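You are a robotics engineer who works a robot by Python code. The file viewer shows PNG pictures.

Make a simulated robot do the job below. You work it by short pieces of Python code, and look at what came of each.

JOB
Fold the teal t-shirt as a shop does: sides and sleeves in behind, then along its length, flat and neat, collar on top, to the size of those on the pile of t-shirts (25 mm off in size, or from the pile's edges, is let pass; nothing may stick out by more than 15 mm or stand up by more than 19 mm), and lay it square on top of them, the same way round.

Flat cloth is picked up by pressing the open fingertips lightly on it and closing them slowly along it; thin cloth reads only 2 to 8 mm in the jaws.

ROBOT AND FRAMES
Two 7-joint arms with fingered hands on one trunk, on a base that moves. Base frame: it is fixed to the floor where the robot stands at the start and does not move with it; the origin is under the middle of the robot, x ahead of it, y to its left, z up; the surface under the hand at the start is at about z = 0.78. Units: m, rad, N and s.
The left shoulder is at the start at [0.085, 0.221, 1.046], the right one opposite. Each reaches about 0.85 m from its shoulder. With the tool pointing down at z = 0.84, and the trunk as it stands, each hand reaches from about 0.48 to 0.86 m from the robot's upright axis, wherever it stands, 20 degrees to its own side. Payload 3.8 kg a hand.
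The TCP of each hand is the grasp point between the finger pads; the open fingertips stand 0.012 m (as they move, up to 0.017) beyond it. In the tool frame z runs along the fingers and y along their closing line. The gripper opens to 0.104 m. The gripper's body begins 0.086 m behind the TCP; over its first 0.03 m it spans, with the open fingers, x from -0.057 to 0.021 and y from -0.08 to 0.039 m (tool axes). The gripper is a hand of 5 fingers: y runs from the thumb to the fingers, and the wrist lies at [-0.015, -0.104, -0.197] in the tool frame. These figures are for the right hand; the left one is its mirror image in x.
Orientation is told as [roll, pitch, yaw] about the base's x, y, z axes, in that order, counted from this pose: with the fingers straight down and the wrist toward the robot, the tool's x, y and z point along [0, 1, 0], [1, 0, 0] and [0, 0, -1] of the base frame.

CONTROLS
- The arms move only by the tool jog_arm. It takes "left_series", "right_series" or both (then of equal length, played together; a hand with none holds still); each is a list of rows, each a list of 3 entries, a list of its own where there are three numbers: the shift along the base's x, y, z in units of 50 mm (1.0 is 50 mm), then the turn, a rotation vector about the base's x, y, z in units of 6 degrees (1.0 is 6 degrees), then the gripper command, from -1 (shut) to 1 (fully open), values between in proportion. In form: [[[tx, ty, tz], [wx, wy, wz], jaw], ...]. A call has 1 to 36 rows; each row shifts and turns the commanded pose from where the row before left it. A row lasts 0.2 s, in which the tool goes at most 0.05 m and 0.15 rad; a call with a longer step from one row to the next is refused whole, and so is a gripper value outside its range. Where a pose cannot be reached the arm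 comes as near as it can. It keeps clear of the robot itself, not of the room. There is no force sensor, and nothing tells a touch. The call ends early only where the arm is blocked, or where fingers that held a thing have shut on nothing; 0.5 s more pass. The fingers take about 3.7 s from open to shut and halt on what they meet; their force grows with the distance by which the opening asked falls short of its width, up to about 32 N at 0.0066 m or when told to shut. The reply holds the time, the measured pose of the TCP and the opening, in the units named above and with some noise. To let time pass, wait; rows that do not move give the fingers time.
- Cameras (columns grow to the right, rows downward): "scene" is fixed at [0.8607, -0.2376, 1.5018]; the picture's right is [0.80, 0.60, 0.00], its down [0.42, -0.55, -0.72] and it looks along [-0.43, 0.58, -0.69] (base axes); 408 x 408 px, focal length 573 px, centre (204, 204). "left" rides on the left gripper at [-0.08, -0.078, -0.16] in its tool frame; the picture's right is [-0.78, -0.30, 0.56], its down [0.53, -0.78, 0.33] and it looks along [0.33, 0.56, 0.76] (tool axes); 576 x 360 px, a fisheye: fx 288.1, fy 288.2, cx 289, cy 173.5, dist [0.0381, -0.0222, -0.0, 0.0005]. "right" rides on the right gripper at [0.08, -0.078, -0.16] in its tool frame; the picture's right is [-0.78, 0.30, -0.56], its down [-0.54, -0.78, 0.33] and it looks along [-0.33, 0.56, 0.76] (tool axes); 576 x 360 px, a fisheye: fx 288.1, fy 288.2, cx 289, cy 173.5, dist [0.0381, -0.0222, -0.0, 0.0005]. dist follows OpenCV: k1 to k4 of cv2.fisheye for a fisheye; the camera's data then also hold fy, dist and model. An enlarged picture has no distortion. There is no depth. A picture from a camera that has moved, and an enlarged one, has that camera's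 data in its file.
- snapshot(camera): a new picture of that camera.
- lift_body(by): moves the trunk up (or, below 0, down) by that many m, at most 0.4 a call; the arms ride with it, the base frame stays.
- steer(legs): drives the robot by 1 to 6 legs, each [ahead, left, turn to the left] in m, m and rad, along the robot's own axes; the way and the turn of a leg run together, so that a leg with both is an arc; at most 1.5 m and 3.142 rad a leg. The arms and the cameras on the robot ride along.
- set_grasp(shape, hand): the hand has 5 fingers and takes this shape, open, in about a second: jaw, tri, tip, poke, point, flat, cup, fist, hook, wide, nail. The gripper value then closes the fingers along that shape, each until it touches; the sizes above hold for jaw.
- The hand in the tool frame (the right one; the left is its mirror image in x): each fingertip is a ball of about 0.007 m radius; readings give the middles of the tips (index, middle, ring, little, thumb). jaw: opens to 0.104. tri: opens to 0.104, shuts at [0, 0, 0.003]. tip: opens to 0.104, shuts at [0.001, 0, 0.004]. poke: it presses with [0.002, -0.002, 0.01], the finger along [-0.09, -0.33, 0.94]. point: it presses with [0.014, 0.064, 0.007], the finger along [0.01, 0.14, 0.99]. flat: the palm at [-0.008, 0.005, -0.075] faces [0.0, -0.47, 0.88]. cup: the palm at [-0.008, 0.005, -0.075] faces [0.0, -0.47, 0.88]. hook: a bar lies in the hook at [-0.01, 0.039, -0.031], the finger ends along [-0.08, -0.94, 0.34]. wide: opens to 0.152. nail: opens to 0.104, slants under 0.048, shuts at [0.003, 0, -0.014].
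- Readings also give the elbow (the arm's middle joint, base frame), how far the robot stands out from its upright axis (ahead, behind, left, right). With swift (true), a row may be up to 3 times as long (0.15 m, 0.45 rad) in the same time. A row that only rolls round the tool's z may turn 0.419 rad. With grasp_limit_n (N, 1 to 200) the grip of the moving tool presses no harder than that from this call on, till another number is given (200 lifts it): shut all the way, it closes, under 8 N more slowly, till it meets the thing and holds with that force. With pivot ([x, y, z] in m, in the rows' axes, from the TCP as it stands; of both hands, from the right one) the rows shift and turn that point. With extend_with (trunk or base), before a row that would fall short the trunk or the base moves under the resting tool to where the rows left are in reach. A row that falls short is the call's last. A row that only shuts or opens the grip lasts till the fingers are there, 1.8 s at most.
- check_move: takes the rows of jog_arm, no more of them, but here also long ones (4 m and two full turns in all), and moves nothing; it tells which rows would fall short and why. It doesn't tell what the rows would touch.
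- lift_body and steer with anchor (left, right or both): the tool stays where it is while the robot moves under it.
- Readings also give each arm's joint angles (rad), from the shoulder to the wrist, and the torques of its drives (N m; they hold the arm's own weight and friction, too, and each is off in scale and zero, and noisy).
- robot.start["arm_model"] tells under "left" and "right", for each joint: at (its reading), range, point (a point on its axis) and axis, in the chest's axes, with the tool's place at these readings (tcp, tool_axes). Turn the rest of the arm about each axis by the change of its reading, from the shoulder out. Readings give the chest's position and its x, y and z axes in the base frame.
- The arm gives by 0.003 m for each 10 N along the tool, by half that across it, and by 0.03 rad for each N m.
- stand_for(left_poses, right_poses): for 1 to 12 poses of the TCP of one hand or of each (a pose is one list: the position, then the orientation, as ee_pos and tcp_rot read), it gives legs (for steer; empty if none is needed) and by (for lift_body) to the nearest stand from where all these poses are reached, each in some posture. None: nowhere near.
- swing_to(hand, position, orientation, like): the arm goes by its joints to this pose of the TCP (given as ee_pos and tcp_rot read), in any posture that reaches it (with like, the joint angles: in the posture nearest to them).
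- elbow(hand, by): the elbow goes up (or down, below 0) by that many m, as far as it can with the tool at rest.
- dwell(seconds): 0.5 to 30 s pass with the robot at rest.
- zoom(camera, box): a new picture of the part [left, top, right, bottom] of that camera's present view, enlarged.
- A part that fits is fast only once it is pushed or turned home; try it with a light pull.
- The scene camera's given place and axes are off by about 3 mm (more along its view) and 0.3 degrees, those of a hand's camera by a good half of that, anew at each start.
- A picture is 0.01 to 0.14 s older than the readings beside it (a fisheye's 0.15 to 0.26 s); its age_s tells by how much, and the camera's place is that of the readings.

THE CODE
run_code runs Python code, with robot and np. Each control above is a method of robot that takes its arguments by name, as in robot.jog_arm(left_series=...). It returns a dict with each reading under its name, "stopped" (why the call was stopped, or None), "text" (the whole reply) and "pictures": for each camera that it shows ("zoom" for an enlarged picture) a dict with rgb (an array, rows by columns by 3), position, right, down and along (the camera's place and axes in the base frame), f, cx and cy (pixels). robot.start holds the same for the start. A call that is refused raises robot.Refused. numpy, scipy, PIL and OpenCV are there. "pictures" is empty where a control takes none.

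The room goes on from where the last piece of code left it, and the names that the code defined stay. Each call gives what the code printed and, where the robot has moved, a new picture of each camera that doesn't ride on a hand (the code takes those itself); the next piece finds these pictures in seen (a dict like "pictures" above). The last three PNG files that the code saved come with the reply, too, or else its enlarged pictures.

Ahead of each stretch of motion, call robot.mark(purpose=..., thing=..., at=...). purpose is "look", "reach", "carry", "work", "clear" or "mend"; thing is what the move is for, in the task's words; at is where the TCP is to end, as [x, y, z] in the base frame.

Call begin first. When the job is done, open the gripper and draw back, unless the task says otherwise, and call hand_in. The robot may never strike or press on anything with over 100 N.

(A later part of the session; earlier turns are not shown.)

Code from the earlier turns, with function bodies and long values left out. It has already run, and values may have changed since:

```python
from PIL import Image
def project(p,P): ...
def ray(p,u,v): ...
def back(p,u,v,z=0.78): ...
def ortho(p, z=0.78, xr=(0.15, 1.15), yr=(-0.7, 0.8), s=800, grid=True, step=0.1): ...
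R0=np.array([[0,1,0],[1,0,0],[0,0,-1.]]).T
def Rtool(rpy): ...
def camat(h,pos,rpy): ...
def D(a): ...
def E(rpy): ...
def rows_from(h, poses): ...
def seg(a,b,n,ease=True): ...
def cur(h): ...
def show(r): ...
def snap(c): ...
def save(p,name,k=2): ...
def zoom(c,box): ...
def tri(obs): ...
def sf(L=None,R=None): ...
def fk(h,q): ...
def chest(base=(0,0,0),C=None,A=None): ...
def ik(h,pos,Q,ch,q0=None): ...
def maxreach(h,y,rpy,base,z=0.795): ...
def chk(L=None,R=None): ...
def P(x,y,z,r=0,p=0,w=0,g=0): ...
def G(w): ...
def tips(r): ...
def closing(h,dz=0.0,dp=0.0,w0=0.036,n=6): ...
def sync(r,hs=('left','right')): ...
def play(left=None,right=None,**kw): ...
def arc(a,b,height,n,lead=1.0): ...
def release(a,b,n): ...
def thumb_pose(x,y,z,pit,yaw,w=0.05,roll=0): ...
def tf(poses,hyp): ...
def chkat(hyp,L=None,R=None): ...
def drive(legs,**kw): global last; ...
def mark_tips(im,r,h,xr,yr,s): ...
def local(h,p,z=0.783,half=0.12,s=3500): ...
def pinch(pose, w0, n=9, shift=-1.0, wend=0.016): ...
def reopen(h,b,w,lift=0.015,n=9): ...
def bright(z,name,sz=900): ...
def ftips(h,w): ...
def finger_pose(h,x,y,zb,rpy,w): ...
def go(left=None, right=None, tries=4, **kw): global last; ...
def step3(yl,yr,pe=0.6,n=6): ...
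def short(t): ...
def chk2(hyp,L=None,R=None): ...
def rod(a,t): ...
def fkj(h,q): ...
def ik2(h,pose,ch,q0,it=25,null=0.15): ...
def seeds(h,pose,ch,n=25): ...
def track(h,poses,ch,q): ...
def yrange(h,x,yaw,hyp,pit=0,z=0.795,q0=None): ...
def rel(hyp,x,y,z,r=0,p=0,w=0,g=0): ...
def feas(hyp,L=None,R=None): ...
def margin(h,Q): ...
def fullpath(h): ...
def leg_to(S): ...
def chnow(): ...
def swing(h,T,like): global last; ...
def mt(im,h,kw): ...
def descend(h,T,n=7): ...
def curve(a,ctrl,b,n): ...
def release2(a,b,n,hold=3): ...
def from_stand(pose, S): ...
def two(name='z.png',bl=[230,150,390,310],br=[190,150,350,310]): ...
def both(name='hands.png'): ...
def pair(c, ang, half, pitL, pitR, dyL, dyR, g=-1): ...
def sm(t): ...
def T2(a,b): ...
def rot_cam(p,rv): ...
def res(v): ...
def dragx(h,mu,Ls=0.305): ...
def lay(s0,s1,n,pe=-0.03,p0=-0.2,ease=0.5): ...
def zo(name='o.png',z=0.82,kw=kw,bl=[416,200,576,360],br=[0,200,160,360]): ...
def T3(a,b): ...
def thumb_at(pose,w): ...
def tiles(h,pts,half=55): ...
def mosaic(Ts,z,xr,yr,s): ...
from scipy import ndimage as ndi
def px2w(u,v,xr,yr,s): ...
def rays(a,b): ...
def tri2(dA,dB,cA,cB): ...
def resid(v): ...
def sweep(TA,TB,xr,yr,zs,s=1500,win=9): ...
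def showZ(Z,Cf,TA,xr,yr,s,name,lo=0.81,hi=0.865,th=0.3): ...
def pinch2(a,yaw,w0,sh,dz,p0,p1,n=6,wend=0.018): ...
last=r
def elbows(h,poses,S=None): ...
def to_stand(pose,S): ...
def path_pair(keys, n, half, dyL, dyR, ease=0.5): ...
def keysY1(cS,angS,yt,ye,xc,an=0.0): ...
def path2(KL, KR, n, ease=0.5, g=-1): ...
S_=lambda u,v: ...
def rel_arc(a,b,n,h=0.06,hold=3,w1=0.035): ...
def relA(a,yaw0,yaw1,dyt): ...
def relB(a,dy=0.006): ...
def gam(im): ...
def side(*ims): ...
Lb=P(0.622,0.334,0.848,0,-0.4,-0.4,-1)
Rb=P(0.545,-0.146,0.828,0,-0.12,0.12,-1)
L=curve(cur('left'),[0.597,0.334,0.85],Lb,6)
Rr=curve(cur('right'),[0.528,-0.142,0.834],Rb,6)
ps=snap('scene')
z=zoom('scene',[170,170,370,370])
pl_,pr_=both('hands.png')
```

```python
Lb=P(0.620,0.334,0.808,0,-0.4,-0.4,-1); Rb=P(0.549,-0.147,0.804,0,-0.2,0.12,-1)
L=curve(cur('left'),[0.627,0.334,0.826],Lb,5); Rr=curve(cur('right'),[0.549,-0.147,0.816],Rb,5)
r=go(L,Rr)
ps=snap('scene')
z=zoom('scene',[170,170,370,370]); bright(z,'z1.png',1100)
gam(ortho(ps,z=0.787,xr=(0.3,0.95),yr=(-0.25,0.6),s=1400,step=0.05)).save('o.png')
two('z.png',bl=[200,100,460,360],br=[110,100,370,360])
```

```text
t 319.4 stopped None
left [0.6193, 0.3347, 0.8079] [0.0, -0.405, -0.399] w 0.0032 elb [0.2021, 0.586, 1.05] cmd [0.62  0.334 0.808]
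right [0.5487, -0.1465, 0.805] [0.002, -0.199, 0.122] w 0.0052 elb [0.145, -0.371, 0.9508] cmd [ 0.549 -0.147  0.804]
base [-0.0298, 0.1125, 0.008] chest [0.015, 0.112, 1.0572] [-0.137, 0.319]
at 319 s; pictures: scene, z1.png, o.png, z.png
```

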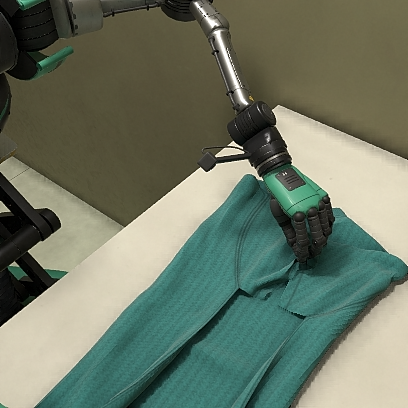

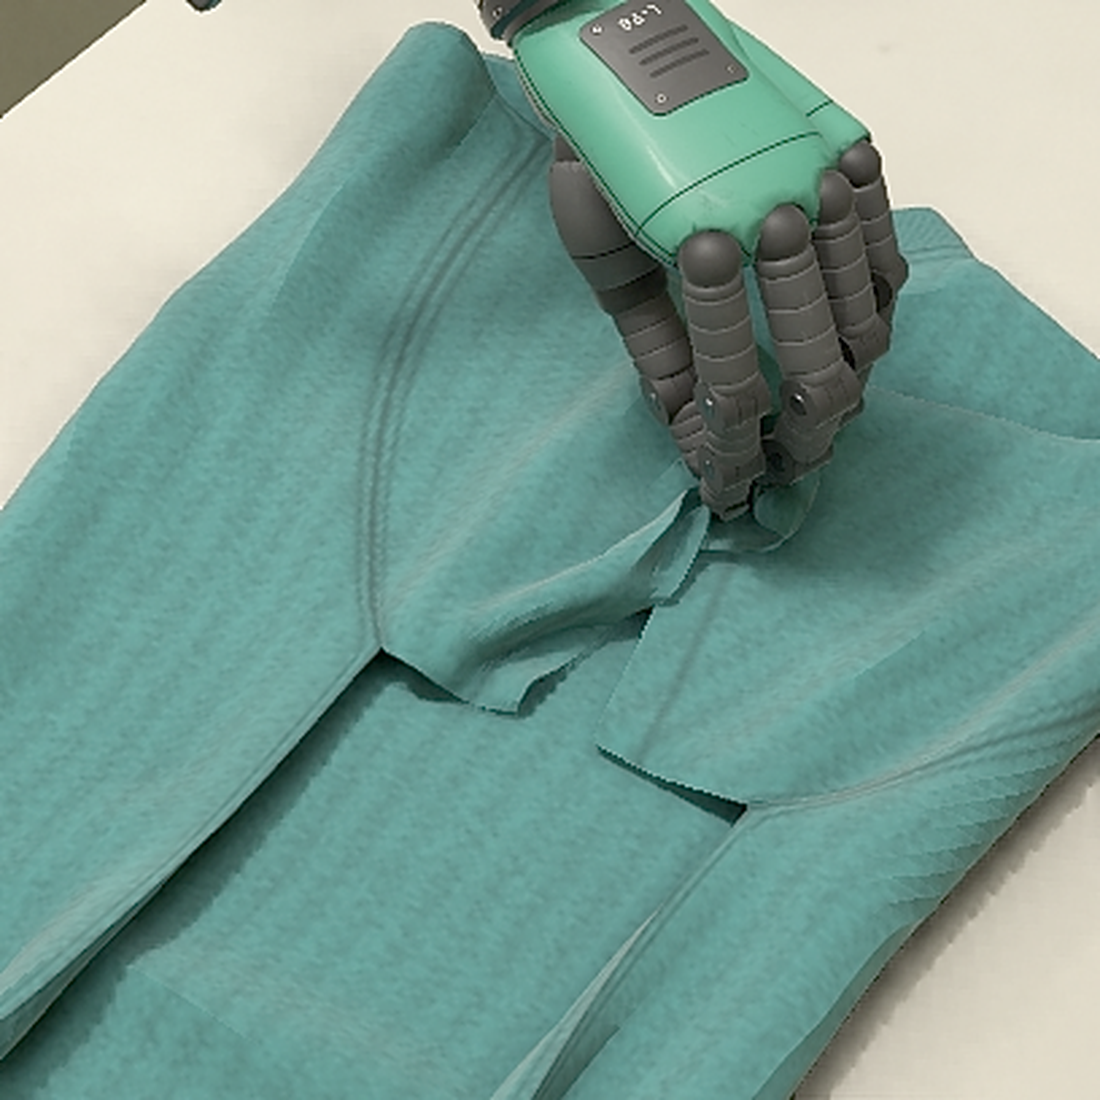

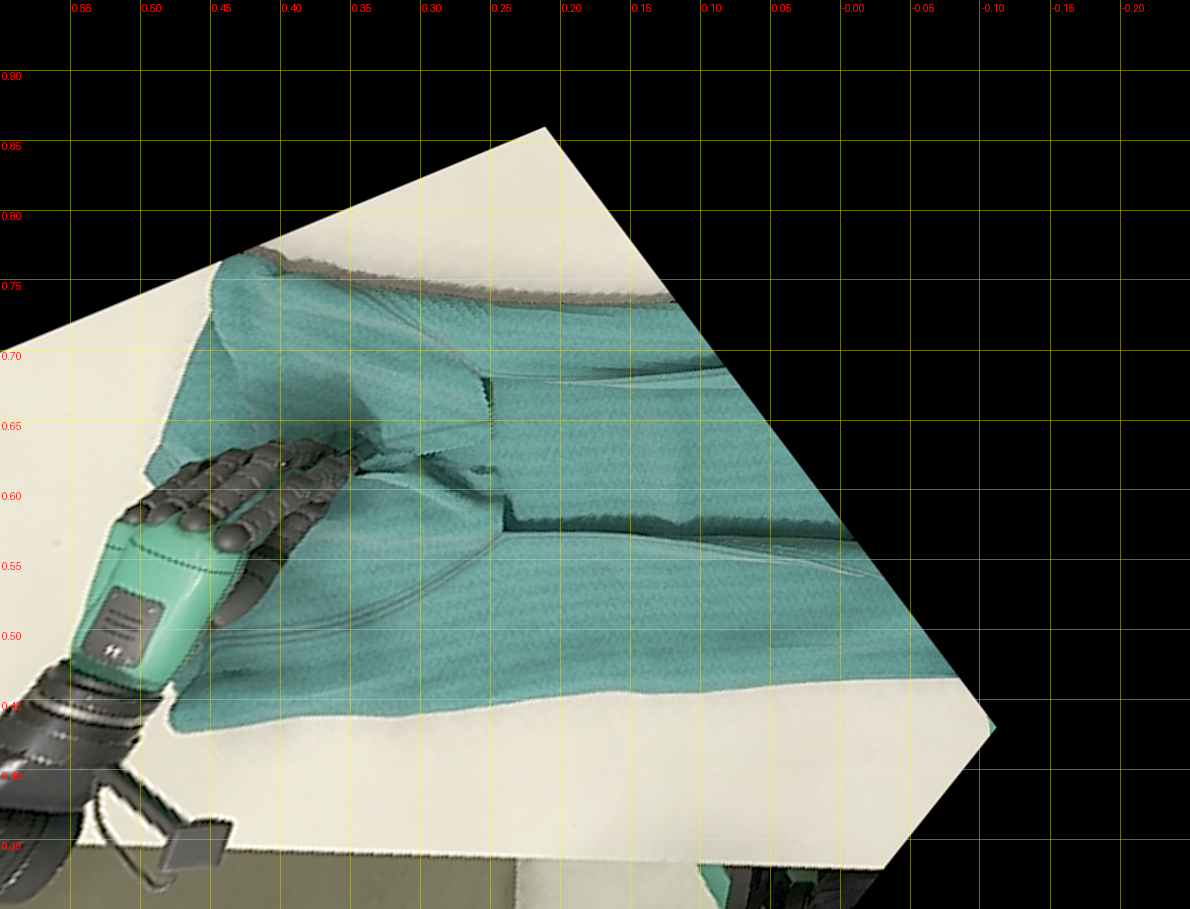

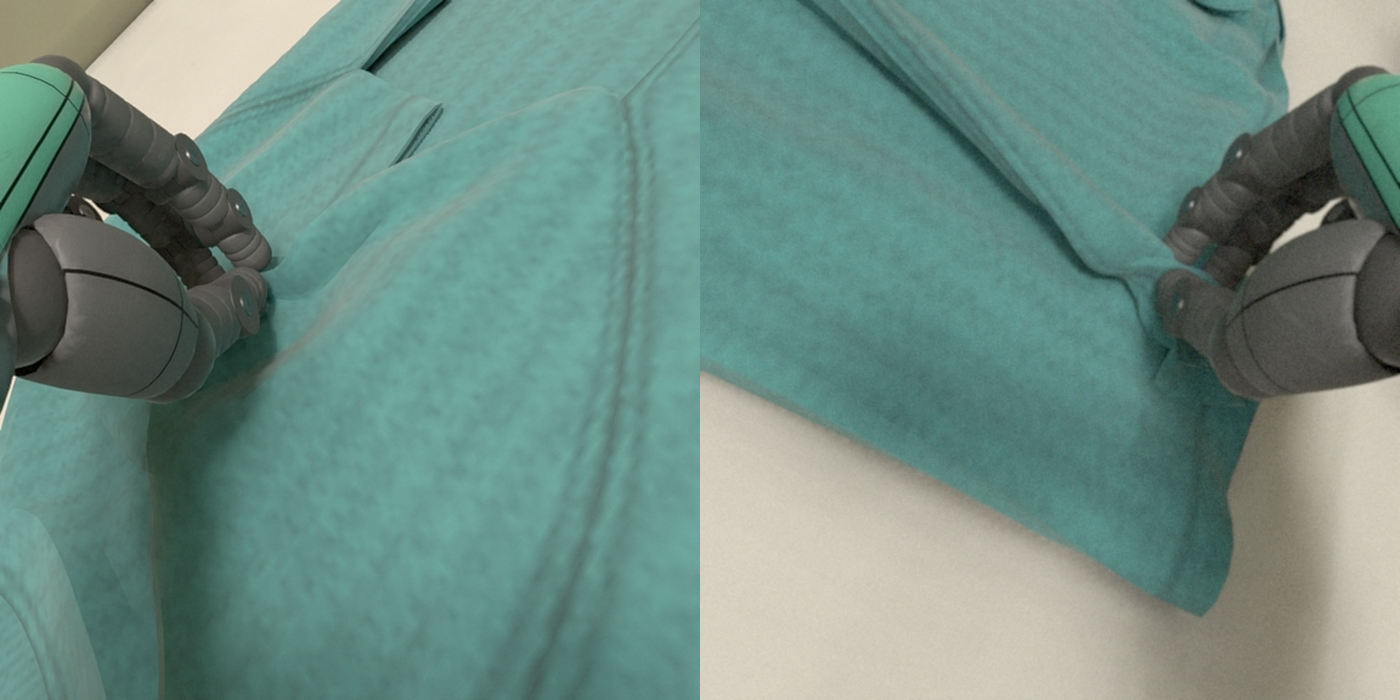

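```python
robot.mark(purpose='clear',thing='near side flap of the teal t-shirt',at=[0.60,0.37,0.90])
aL=cur('left'); aR=cur('right')
bL=P(0.60,0.375,0.90,0,-0.15,-0.3,G(0.04)); bR=P(0.575,-0.15,0.90,0,-0.15,0.1,G(0.045))
L=rel_arc(aL,bL,6,h=0.03,w1=0.03); Rr=rel_arc(aR,bR,6,h=0.03,w1=0.035)
print(chk(L,Rr))
r=go(L,Rr)
ps=snap('scene')
z=zoom('scene',[170,170,370,370]); bright(z,'z1.png',1100)
pl_,pr_=both('hands.png')
kw2=dict(z=0.787,xr=(0.35,0.9),yr=(-0.25,0.55),s=1100,step=0.05)
a=gam(ortho(ps,**kw2)); b=gam(ortho(pr_,**kw2)); side(a,b).save('o.png')
```

```text
every row is in reach
t 322.7 stopped None
left [0.5989, 0.3759, 0.8992] [-0.002, -0.152, -0.302] w 0.0384 elb [0.1881, 0.5871, 1.1057] cmd [0.6   0.375 0.9  ]
right [0.5748, -0.1489, 0.9008] [-0.005, -0.148, 0.104] w 0.0442 elb [0.1929, -0.352, 0.9601] cmd [ 0.575 -0.15   0.9  ]
base [-0.0299, 0.1125, 0.008] chest [0.0151, 0.1121, 1.0571] [-0.137, 0.319]
at 323 s; pictures: scene, z1.png, hands.png, o.png
```

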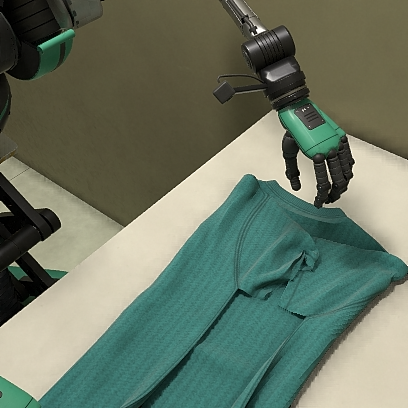

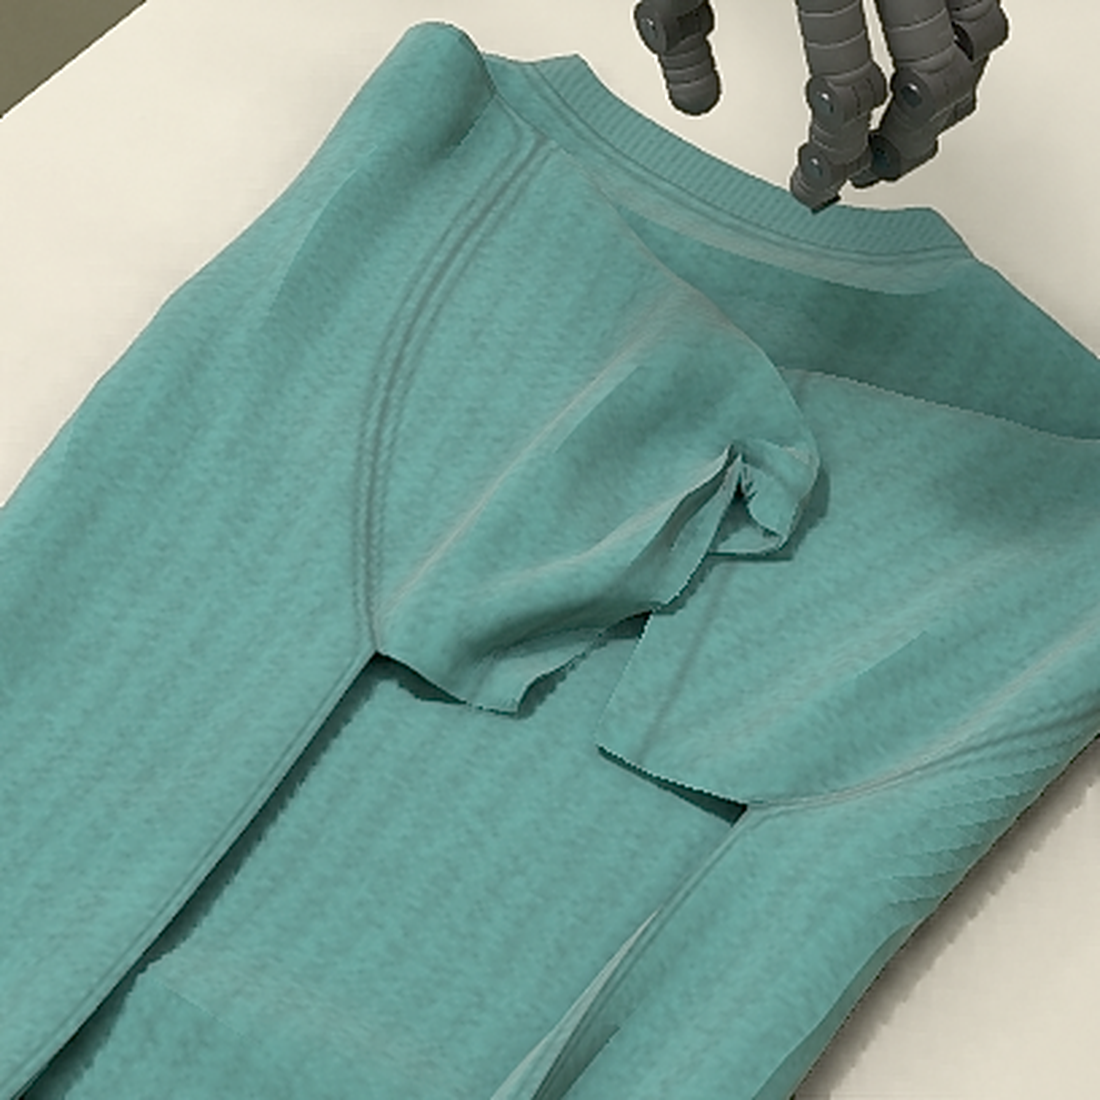

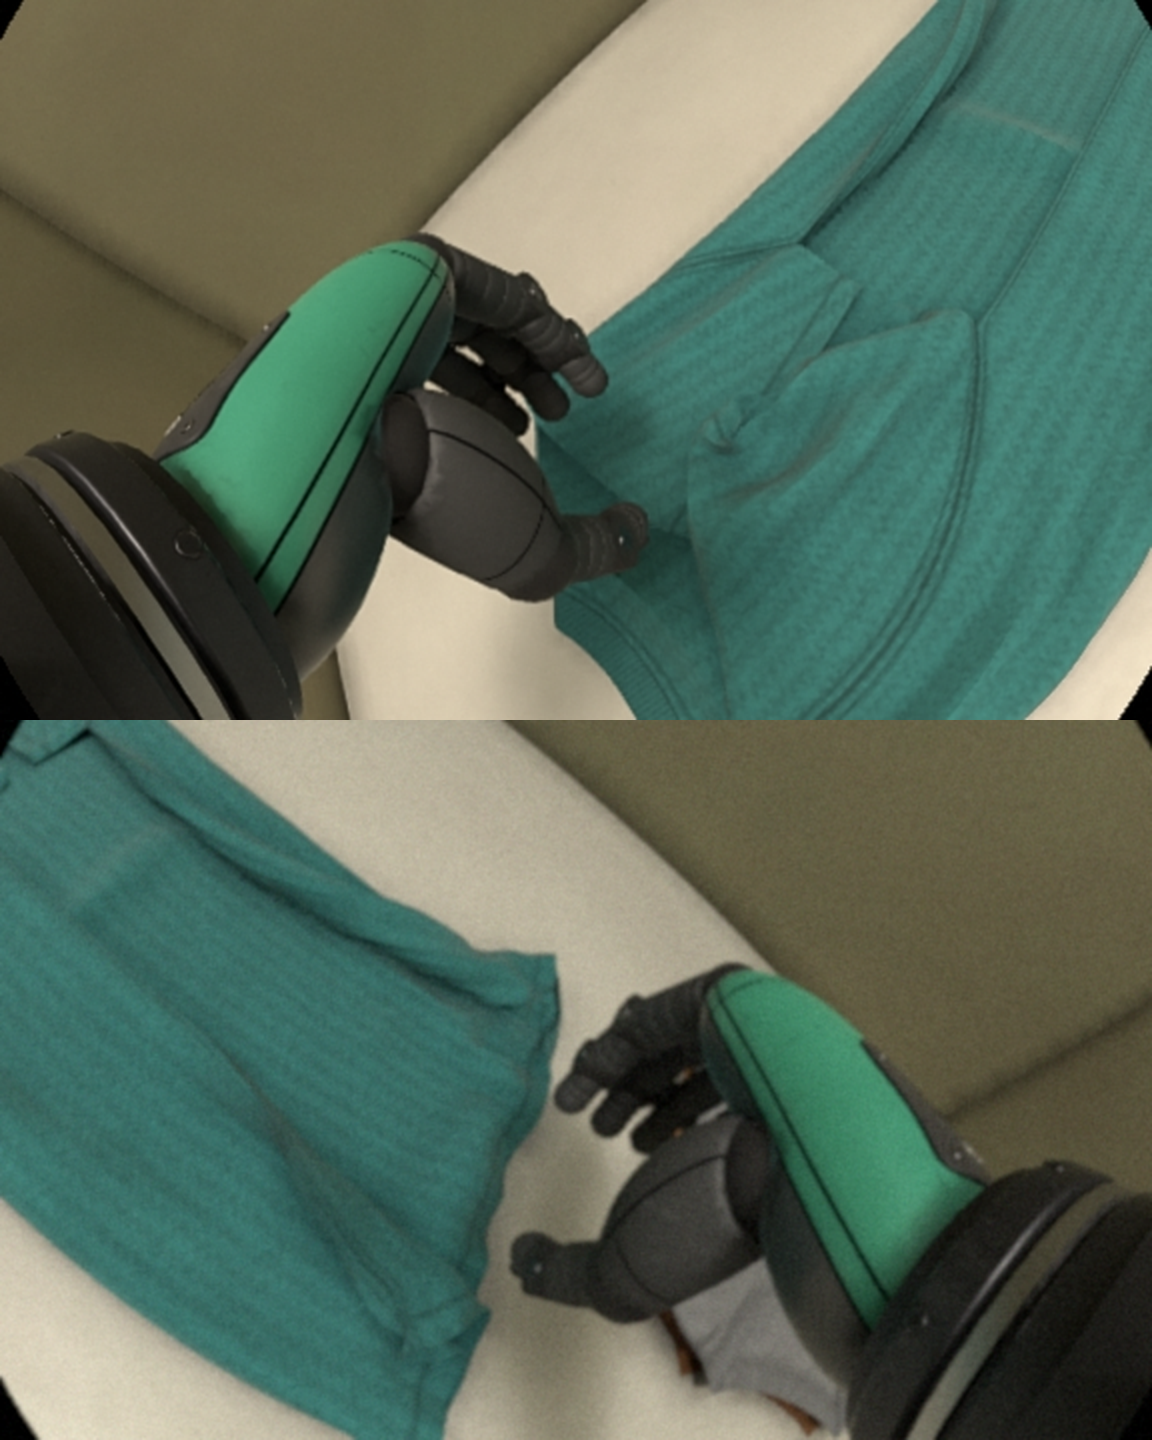

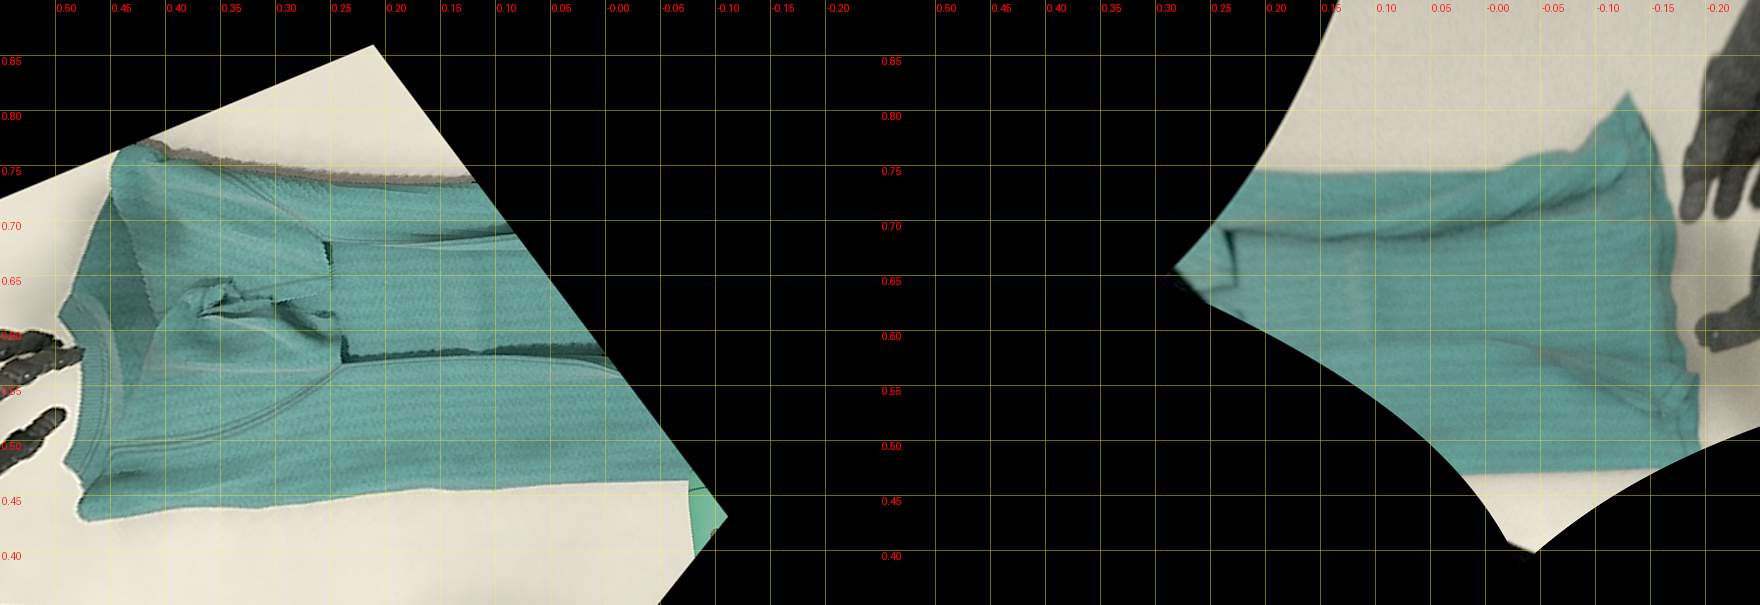

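```python
z1=zoom('scene',[265,232,335,302]); 
z2=zoom('left',[320,140,440,260])
a=gam(Image.fromarray(z1['rgb']).resize((850,850),Image.LANCZOS)); b=gam(Image.fromarray(z2['rgb']).resize((850,850),Image.LANCZOS))
side(a,b).save('z1.png')
z3=zoom('right',[110,200,270,360]); z4=zoom('right',[160,70,300,210])
a=gam(Image.fromarray(z3['rgb']).resize((850,850),Image.LANCZOS)); b=gam(Image.fromarray(z4['rgb']).resize((850,850),Image.LANCZOS))
side(a,b).save('z2.png')
print(z1['rgb'].shape,z2['rgb'].shape,z3['rgb'].shape)
```

```text
(408, 408, 3) (576, 576, 3) (576, 576, 3)
at 323 s; pictures: z1.png, z2.png
```

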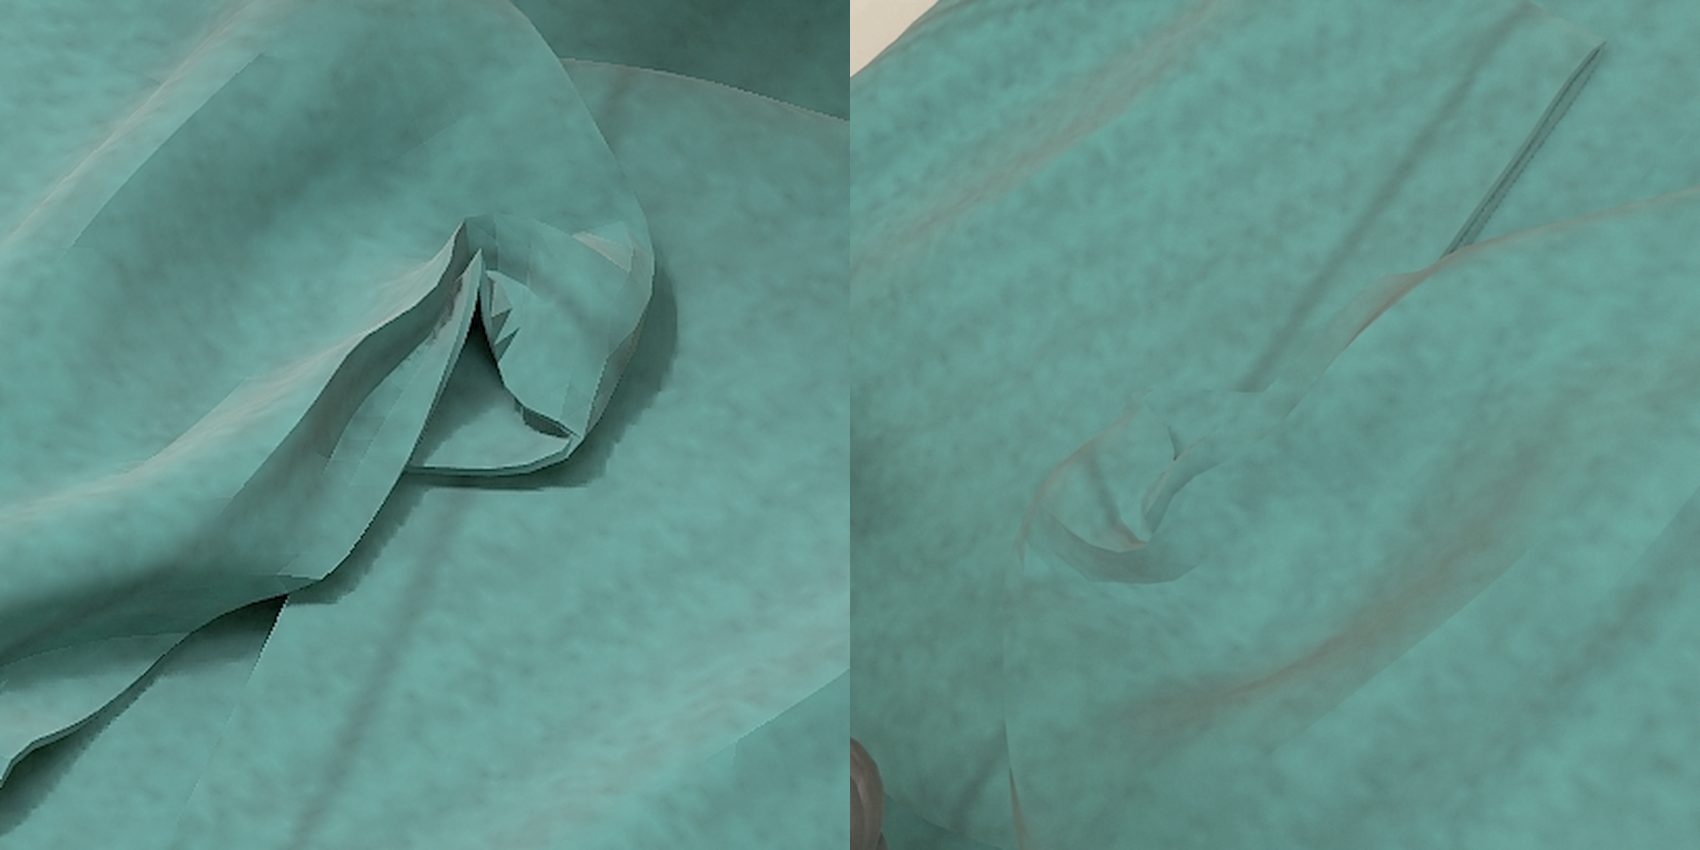

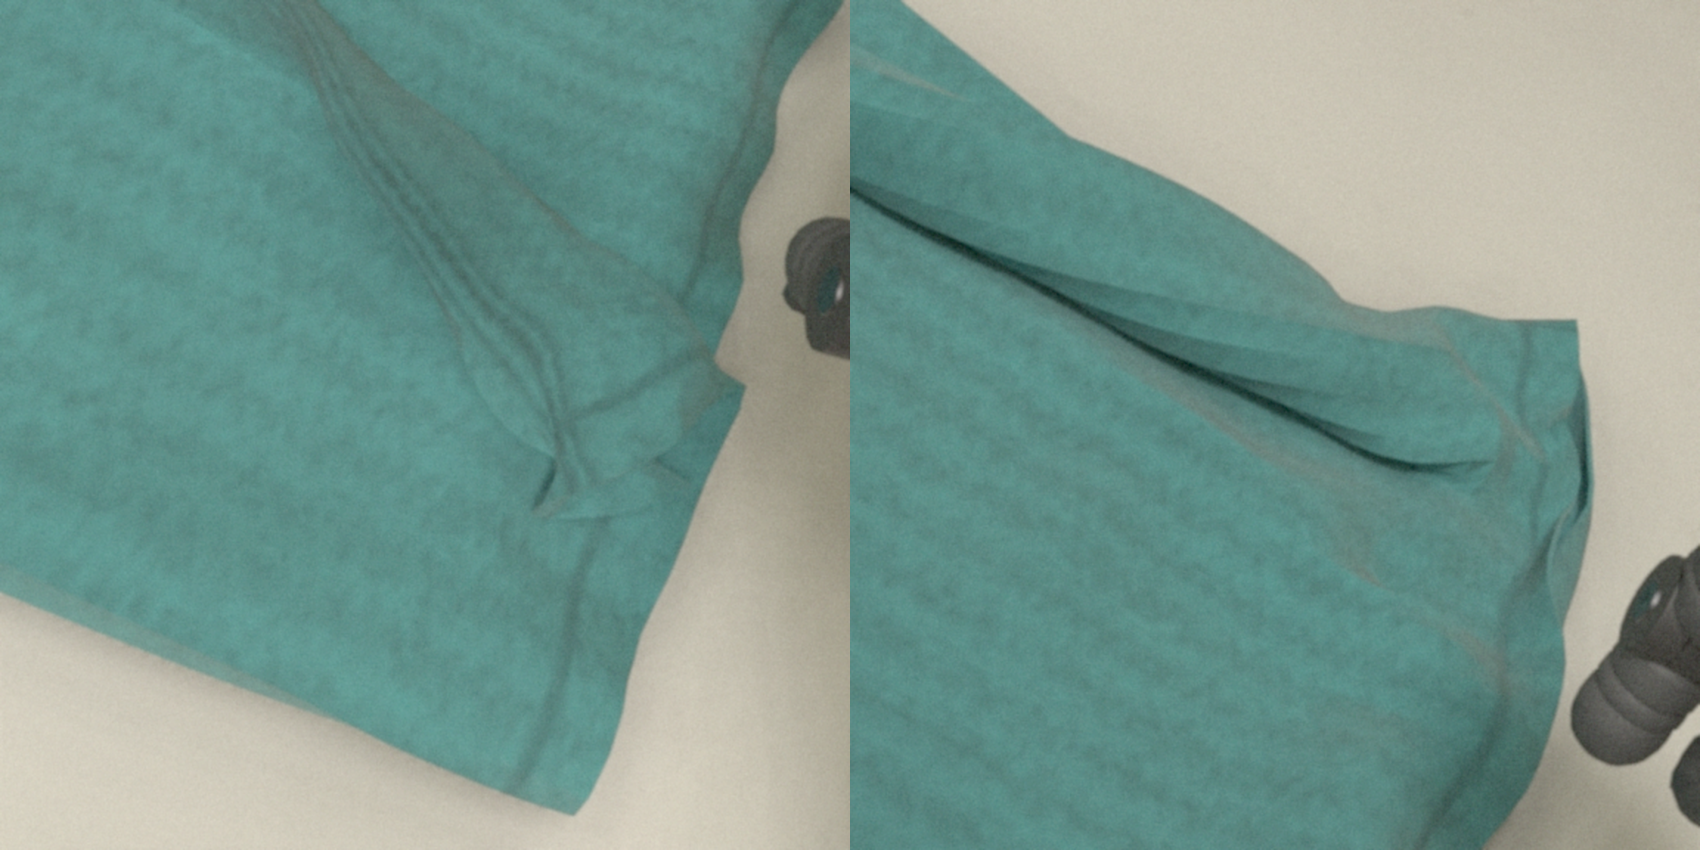

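```python
zl=zoom('left',[270,140,490,360]); zs=zoom('scene',[230,190,390,350])
kw2=dict(z=0.79,xr=(0.5,0.78),yr=(0.22,0.5),s=3000,step=0.02)
def enh(im):
    a=np.asarray(im).astype(np.float32); g=a[...,1]; m=ndi.gaussian_filter(g,40); o=np.clip(128+(g-m)*5,0,255).astype(np.uint8); return Image.fromarray(o).convert('RGB')
def orth_e(p,**k):
    q=dict(p); q['rgb']=np.asarray(enh(Image.fromarray(p['rgb']))); return ortho(q,**k)
side(orth_e(zl,**kw2),orth_e(zs,**kw2)).save('o.png')
k=576/850; ks=408/850
print('stitch/top', tri([(z1,632*ks,66*ks),(z2,100*k,812*k)]))
print('apex', tri([(z1,468*ks,218*ks),(z2,300*k,535*k)]))
for nm,(u,v) in dict(tip=(535,515),fold_hem=(745,385),near_hem=(577,815),fold0=(480,160)).items(): print(nm,np.round(back(z3,u*k,v*k,0.79),3))
print(pl_['position'],pr_['position'])
```

```text
stitch/top (array([0.616 , 0.399 , 0.7943]), [0.0035, 0.0035])
apex (array([0.617 , 0.3459, 0.8111]), [0.0044, 0.0044])
tip [ 0.515 -0.16   0.79 ]
fold_hem [ 0.561 -0.193  0.79 ]
near_hem [ 0.475 -0.195  0.79 ]
fold0 [ 0.572 -0.108  0.79 ]
[0.4783 0.3295 1.0449] [ 0.4655 -0.0797  1.0483]
at 323 s; pictures: o.png
```

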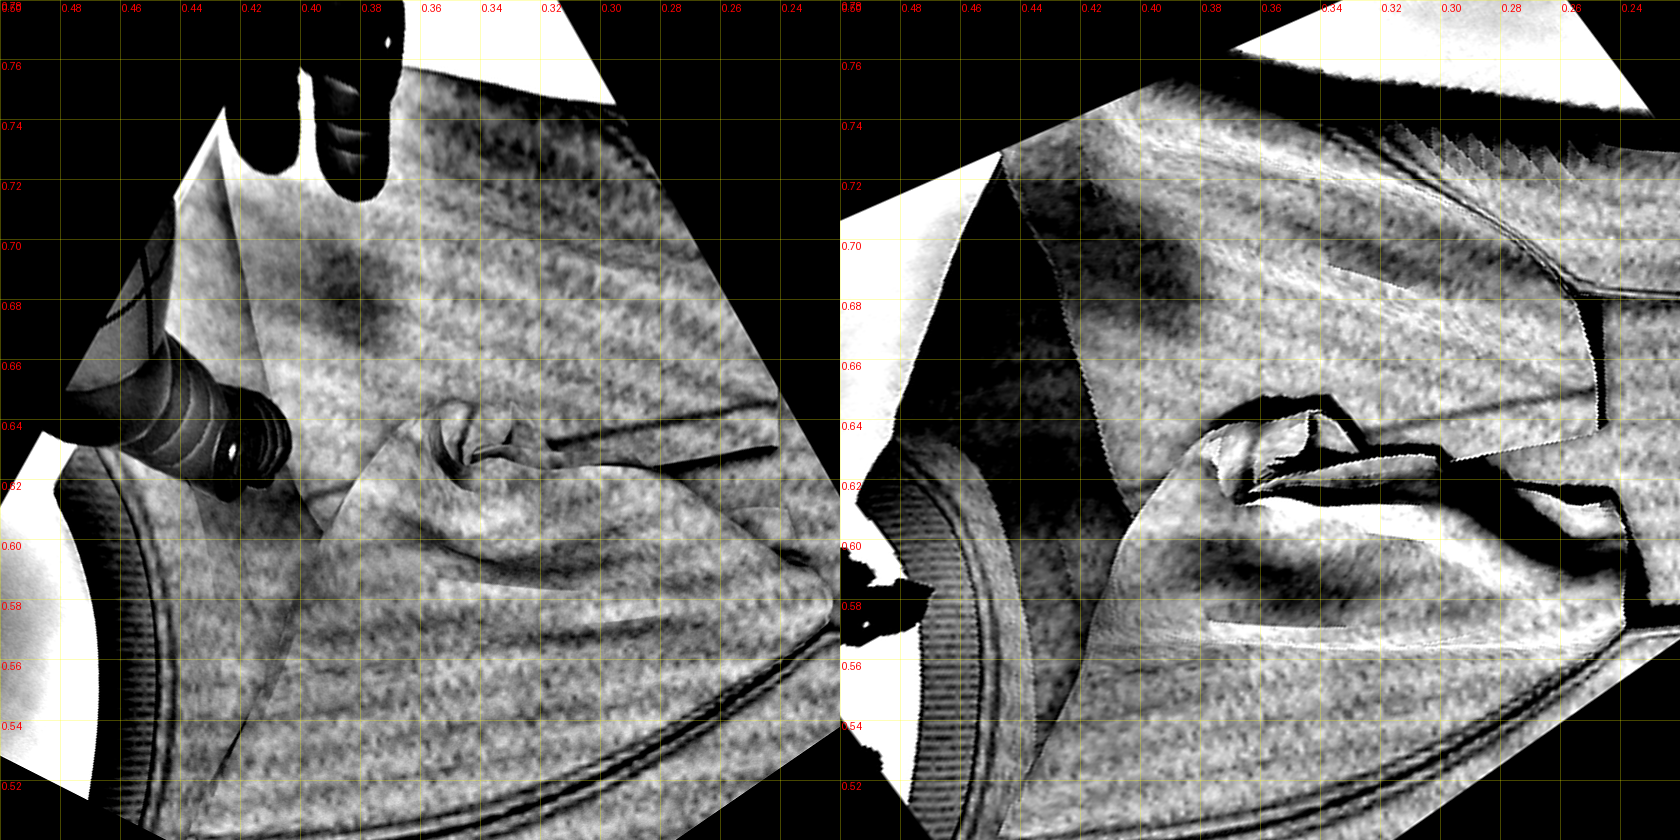

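```python
def tipsW(h,pose,w):
    return pose[0]+(pose[1].as_matrix()@R0@ftips(h,w).T).T
for w in [0.04,0.03,0.02,0.01,0.004]:
    print(w,np.round(tipsW('left',P(0.635,0.39,0.7945,0.05,-0.03,-0.25),w),4).tolist())
print(last['left_fingertips'],last['left_grip_width'])
```

```text
0.04 [[0.6598, 0.3777, 0.791], [0.664, 0.3941, 0.7919], [0.668, 0.4104, 0.7967], [0.6741, 0.4237, 0.8095], [0.609, 0.3968, 0.7907]]
0.03 [[0.655, 0.3789, 0.7909], [0.6592, 0.3954, 0.7917], [0.6632, 0.4117, 0.7966], [0.6693, 0.425, 0.8094], [0.6138, 0.3956, 0.7908]]
0.02 [[0.6502, 0.3802, 0.7907], [0.6543, 0.3966, 0.7916], [0.6583, 0.4129, 0.7964], [0.6644, 0.4262, 0.8092], [0.6187, 0.3943, 0.791]]
0.01 [[0.6453, 0.3814, 0.7906], [0.6495, 0.3978, 0.7914], [0.6535, 0.4141, 0.7963], [0.6596, 0.4274, 0.8091], [0.6235, 0.3931, 0.7911]]
0.004 [[0.6424, 0.3821, 0.7905], [0.6466, 0.3986, 0.7913], [0.6506, 0.4149, 0.7962], [0.6567, 0.4282, 0.809], [0.6264, 0.3923, 0.7912]]
[[-0.0052, 0.0265, 0.0037], [0.0111, 0.027, 0.0036], [0.0284, 0.0276, 0.0005], [0.0435, 0.0297, -0.0115], [-0.0006, -0.0282, 0.0033]] 0.0384
at 323 s; pictures: none, as the robot has not moved
```

```python
robot.mark(purpose='mend',thing='far sleeve and hem corners of the teal t-shirt',at=[0.635,0.39,0.7955])
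z4_old=z4
TL=P(0.635,0.39,0.7955,0.05,-0.03,-0.25,G(0.034))
t0=thumb_pose(0.498,-0.145,0.815,-0.35,0.1); t1=thumb_pose(0.500,-0.145,0.7945,-0.35,0.1)
t2=thumb_pose(0.53,-0.147,0.7955,-0.35,0.1); t3=thumb_pose(0.565,-0.15,0.80,-0.35,0.1); t4=thumb_pose(0.607,-0.153,0.7975,-0.35,0.1)
Rend=P(0.74,-0.135,0.885,0,-0.2,0.1,G(0.05))
Rr=seg(cur('right'),t0,4)+seg(t0,t1,2)+seg(t1,t2,2,False)+seg(t2,t3,2,False)+seg(t3,t4,2,False)+curve(t4,t4[0]+[0.03,0,0.03],Rend,5)
L=descend('left',TL,9); L=L+[TL]*(len(Rr)-len(L))
print(len(Rr),chk(L,Rr))
r=go(L,Rr); tips(r)
two('z.png',bl=[230,130,410,310],br=[60,100,320,360])
pl_,pr_=both('hands.png')
z=zoom('scene',[255,210,345,300]); bright(z,'z1.png',900)
```

```text
17 every row is in reach
t 327.4 stopped None
left [0.6343, 0.3908, 0.7957] [0.044, -0.033, -0.246] w 0.035 elb [0.241, 0.5551, 1.0851] cmd [0.635  0.39   0.7955]
right [0.7397, -0.1349, 0.8853] [0.002, -0.201, 0.103] w 0.0488 elb [0.2971, -0.2511, 0.964] cmd [ 0.74  -0.135  0.885]
base [-0.0298, 0.1125, 0.008] chest [0.015, 0.1119, 1.0576] [-0.137, 0.319]
left tips [[-0.0061, 0.0237, 0.0036], [0.011, 0.0247, 0.003], [0.0277, 0.0252, 0.0015], [0.0424, 0.027, -0.0113], [0.0001, -0.0248, 0.003]] tq [13.79, -1.84, 7.14, -0.87, -0.26, 0.77, 0.01]
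right tips [[0.006, 0.0327, 0.0033], [-0.0115, 0.0326, 0.0035], [-0.0276, 0.0317, 0.0004], [-0.0427, 0.0334, -0.0121], [0.0001, -0.0326, 0.003]] tq [18.46, 1.48, 6.91, 4.94, -0.29, 0.68, 0.04]
at 327 s; pictures: scene, z.png, hands.png, z1.png
```

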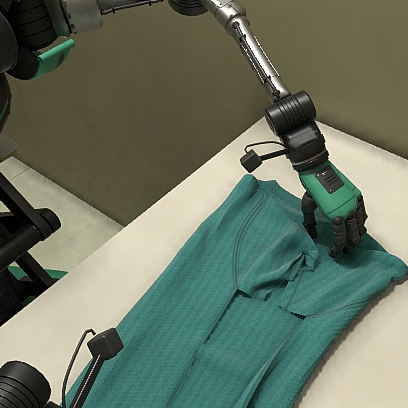

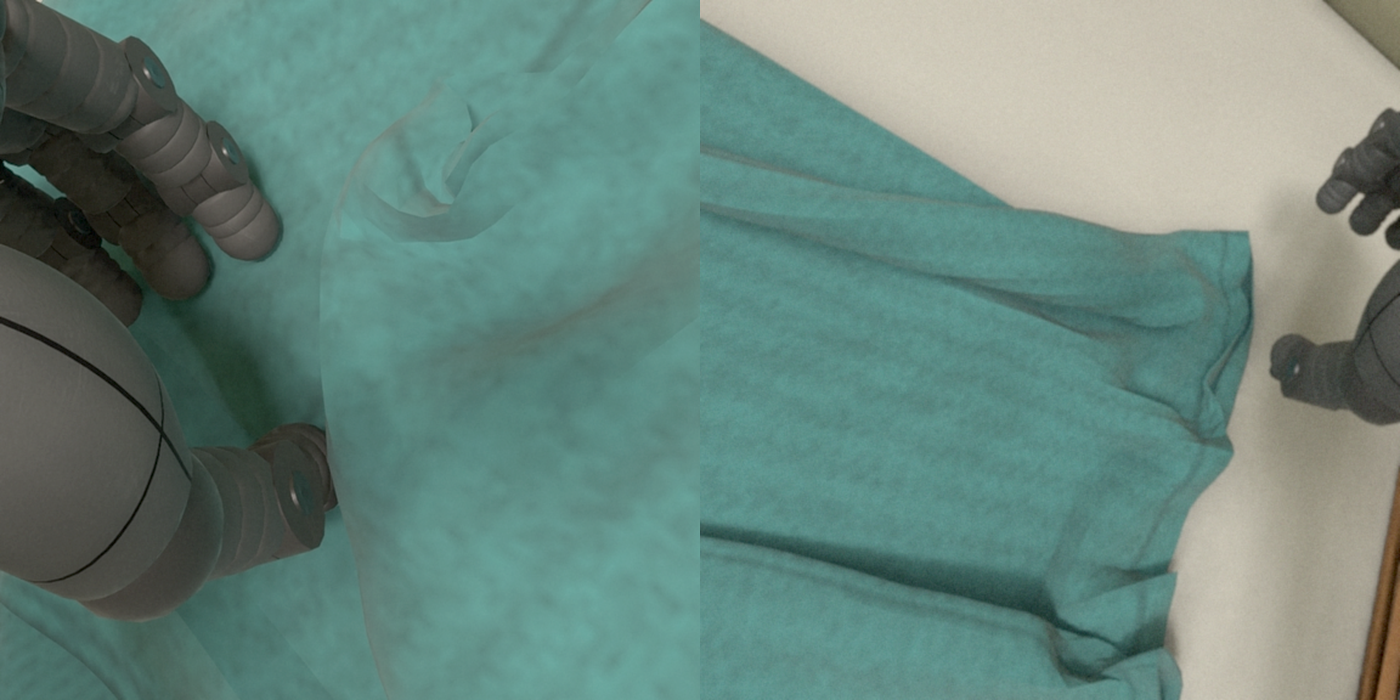

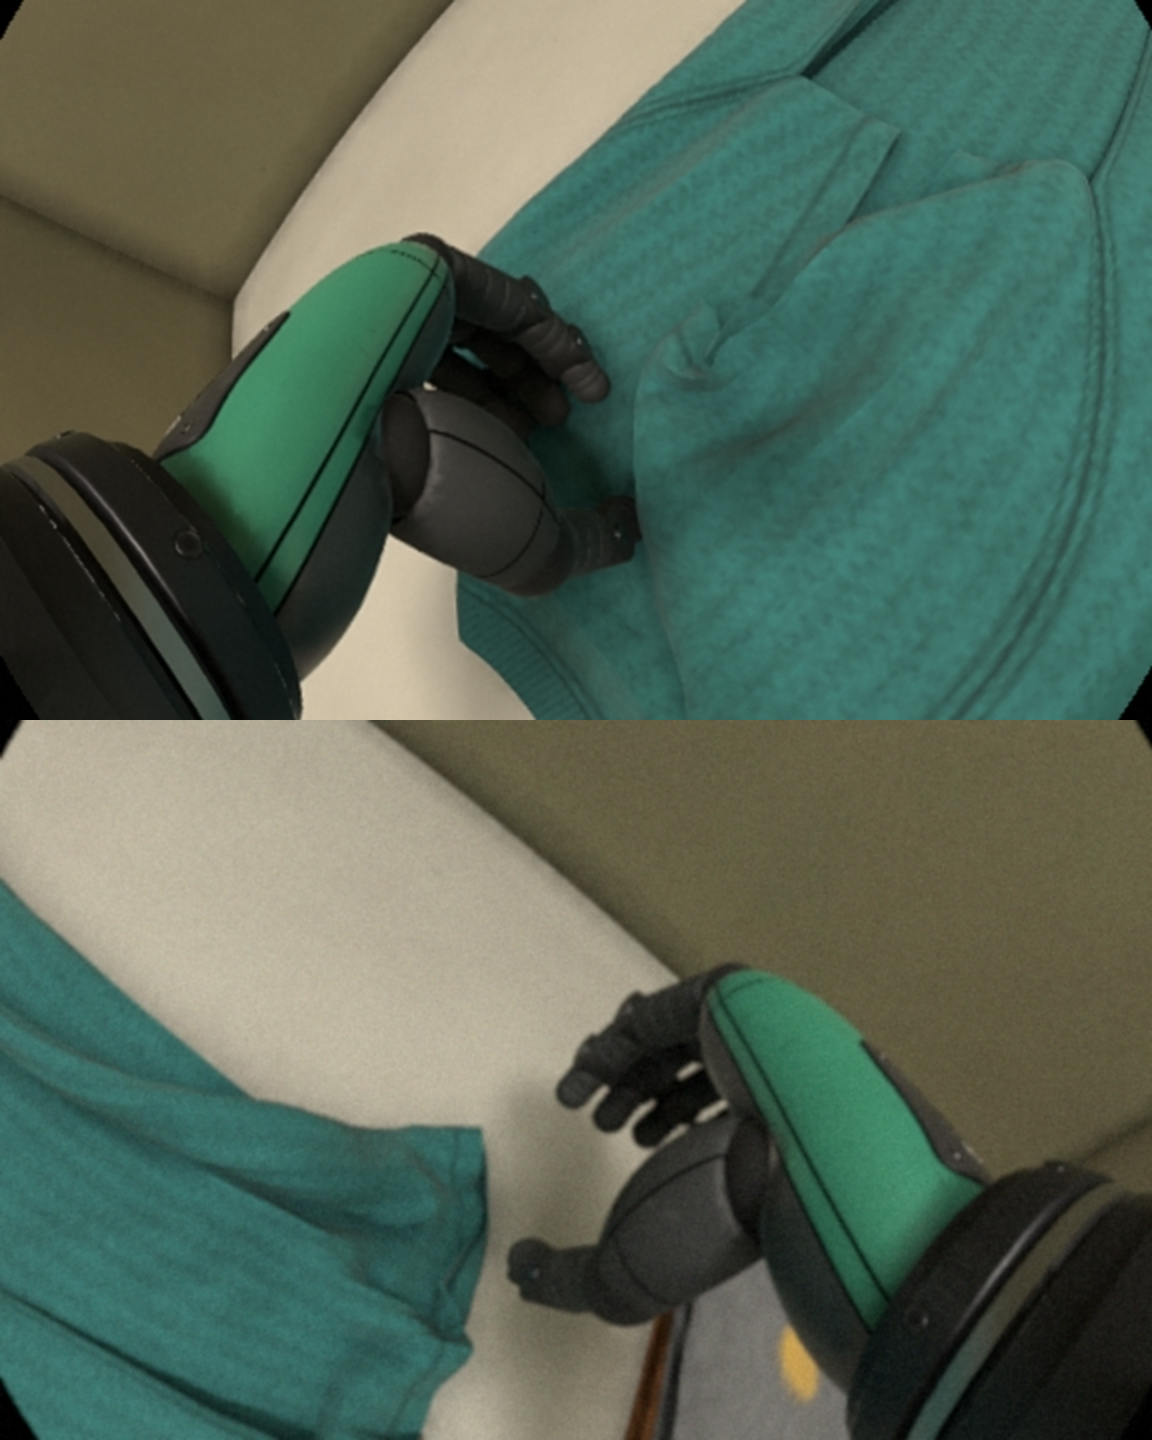

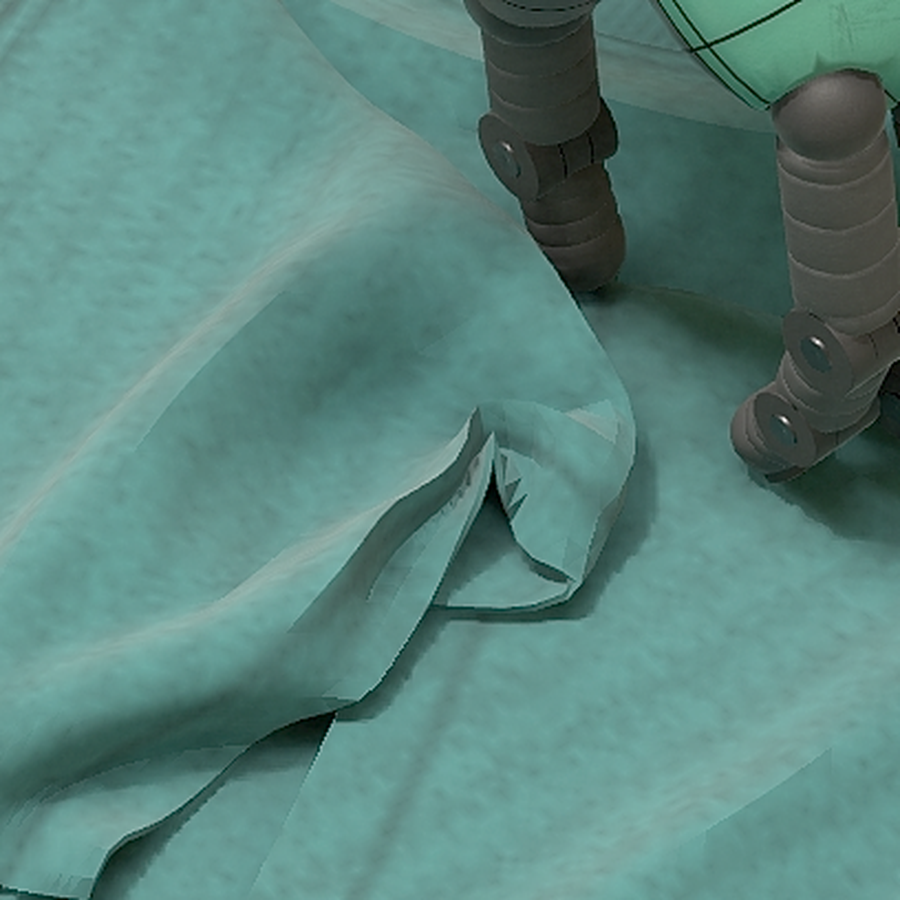

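```python
ps=snap('scene')
kw2=dict(z=0.787,xr=(0.4,0.88),yr=(-0.25,0.3),s=1600,step=0.05)
a=gam(ortho(ps,**kw2)); b=gam(ortho(pr_,**kw2)); side(a,b).save('o.png')
z5=zoom('right',[70,170,260,360]); bright(z5,'z1.png',1100)
```

```text
at 327 s; pictures: o.png, z1.png
```

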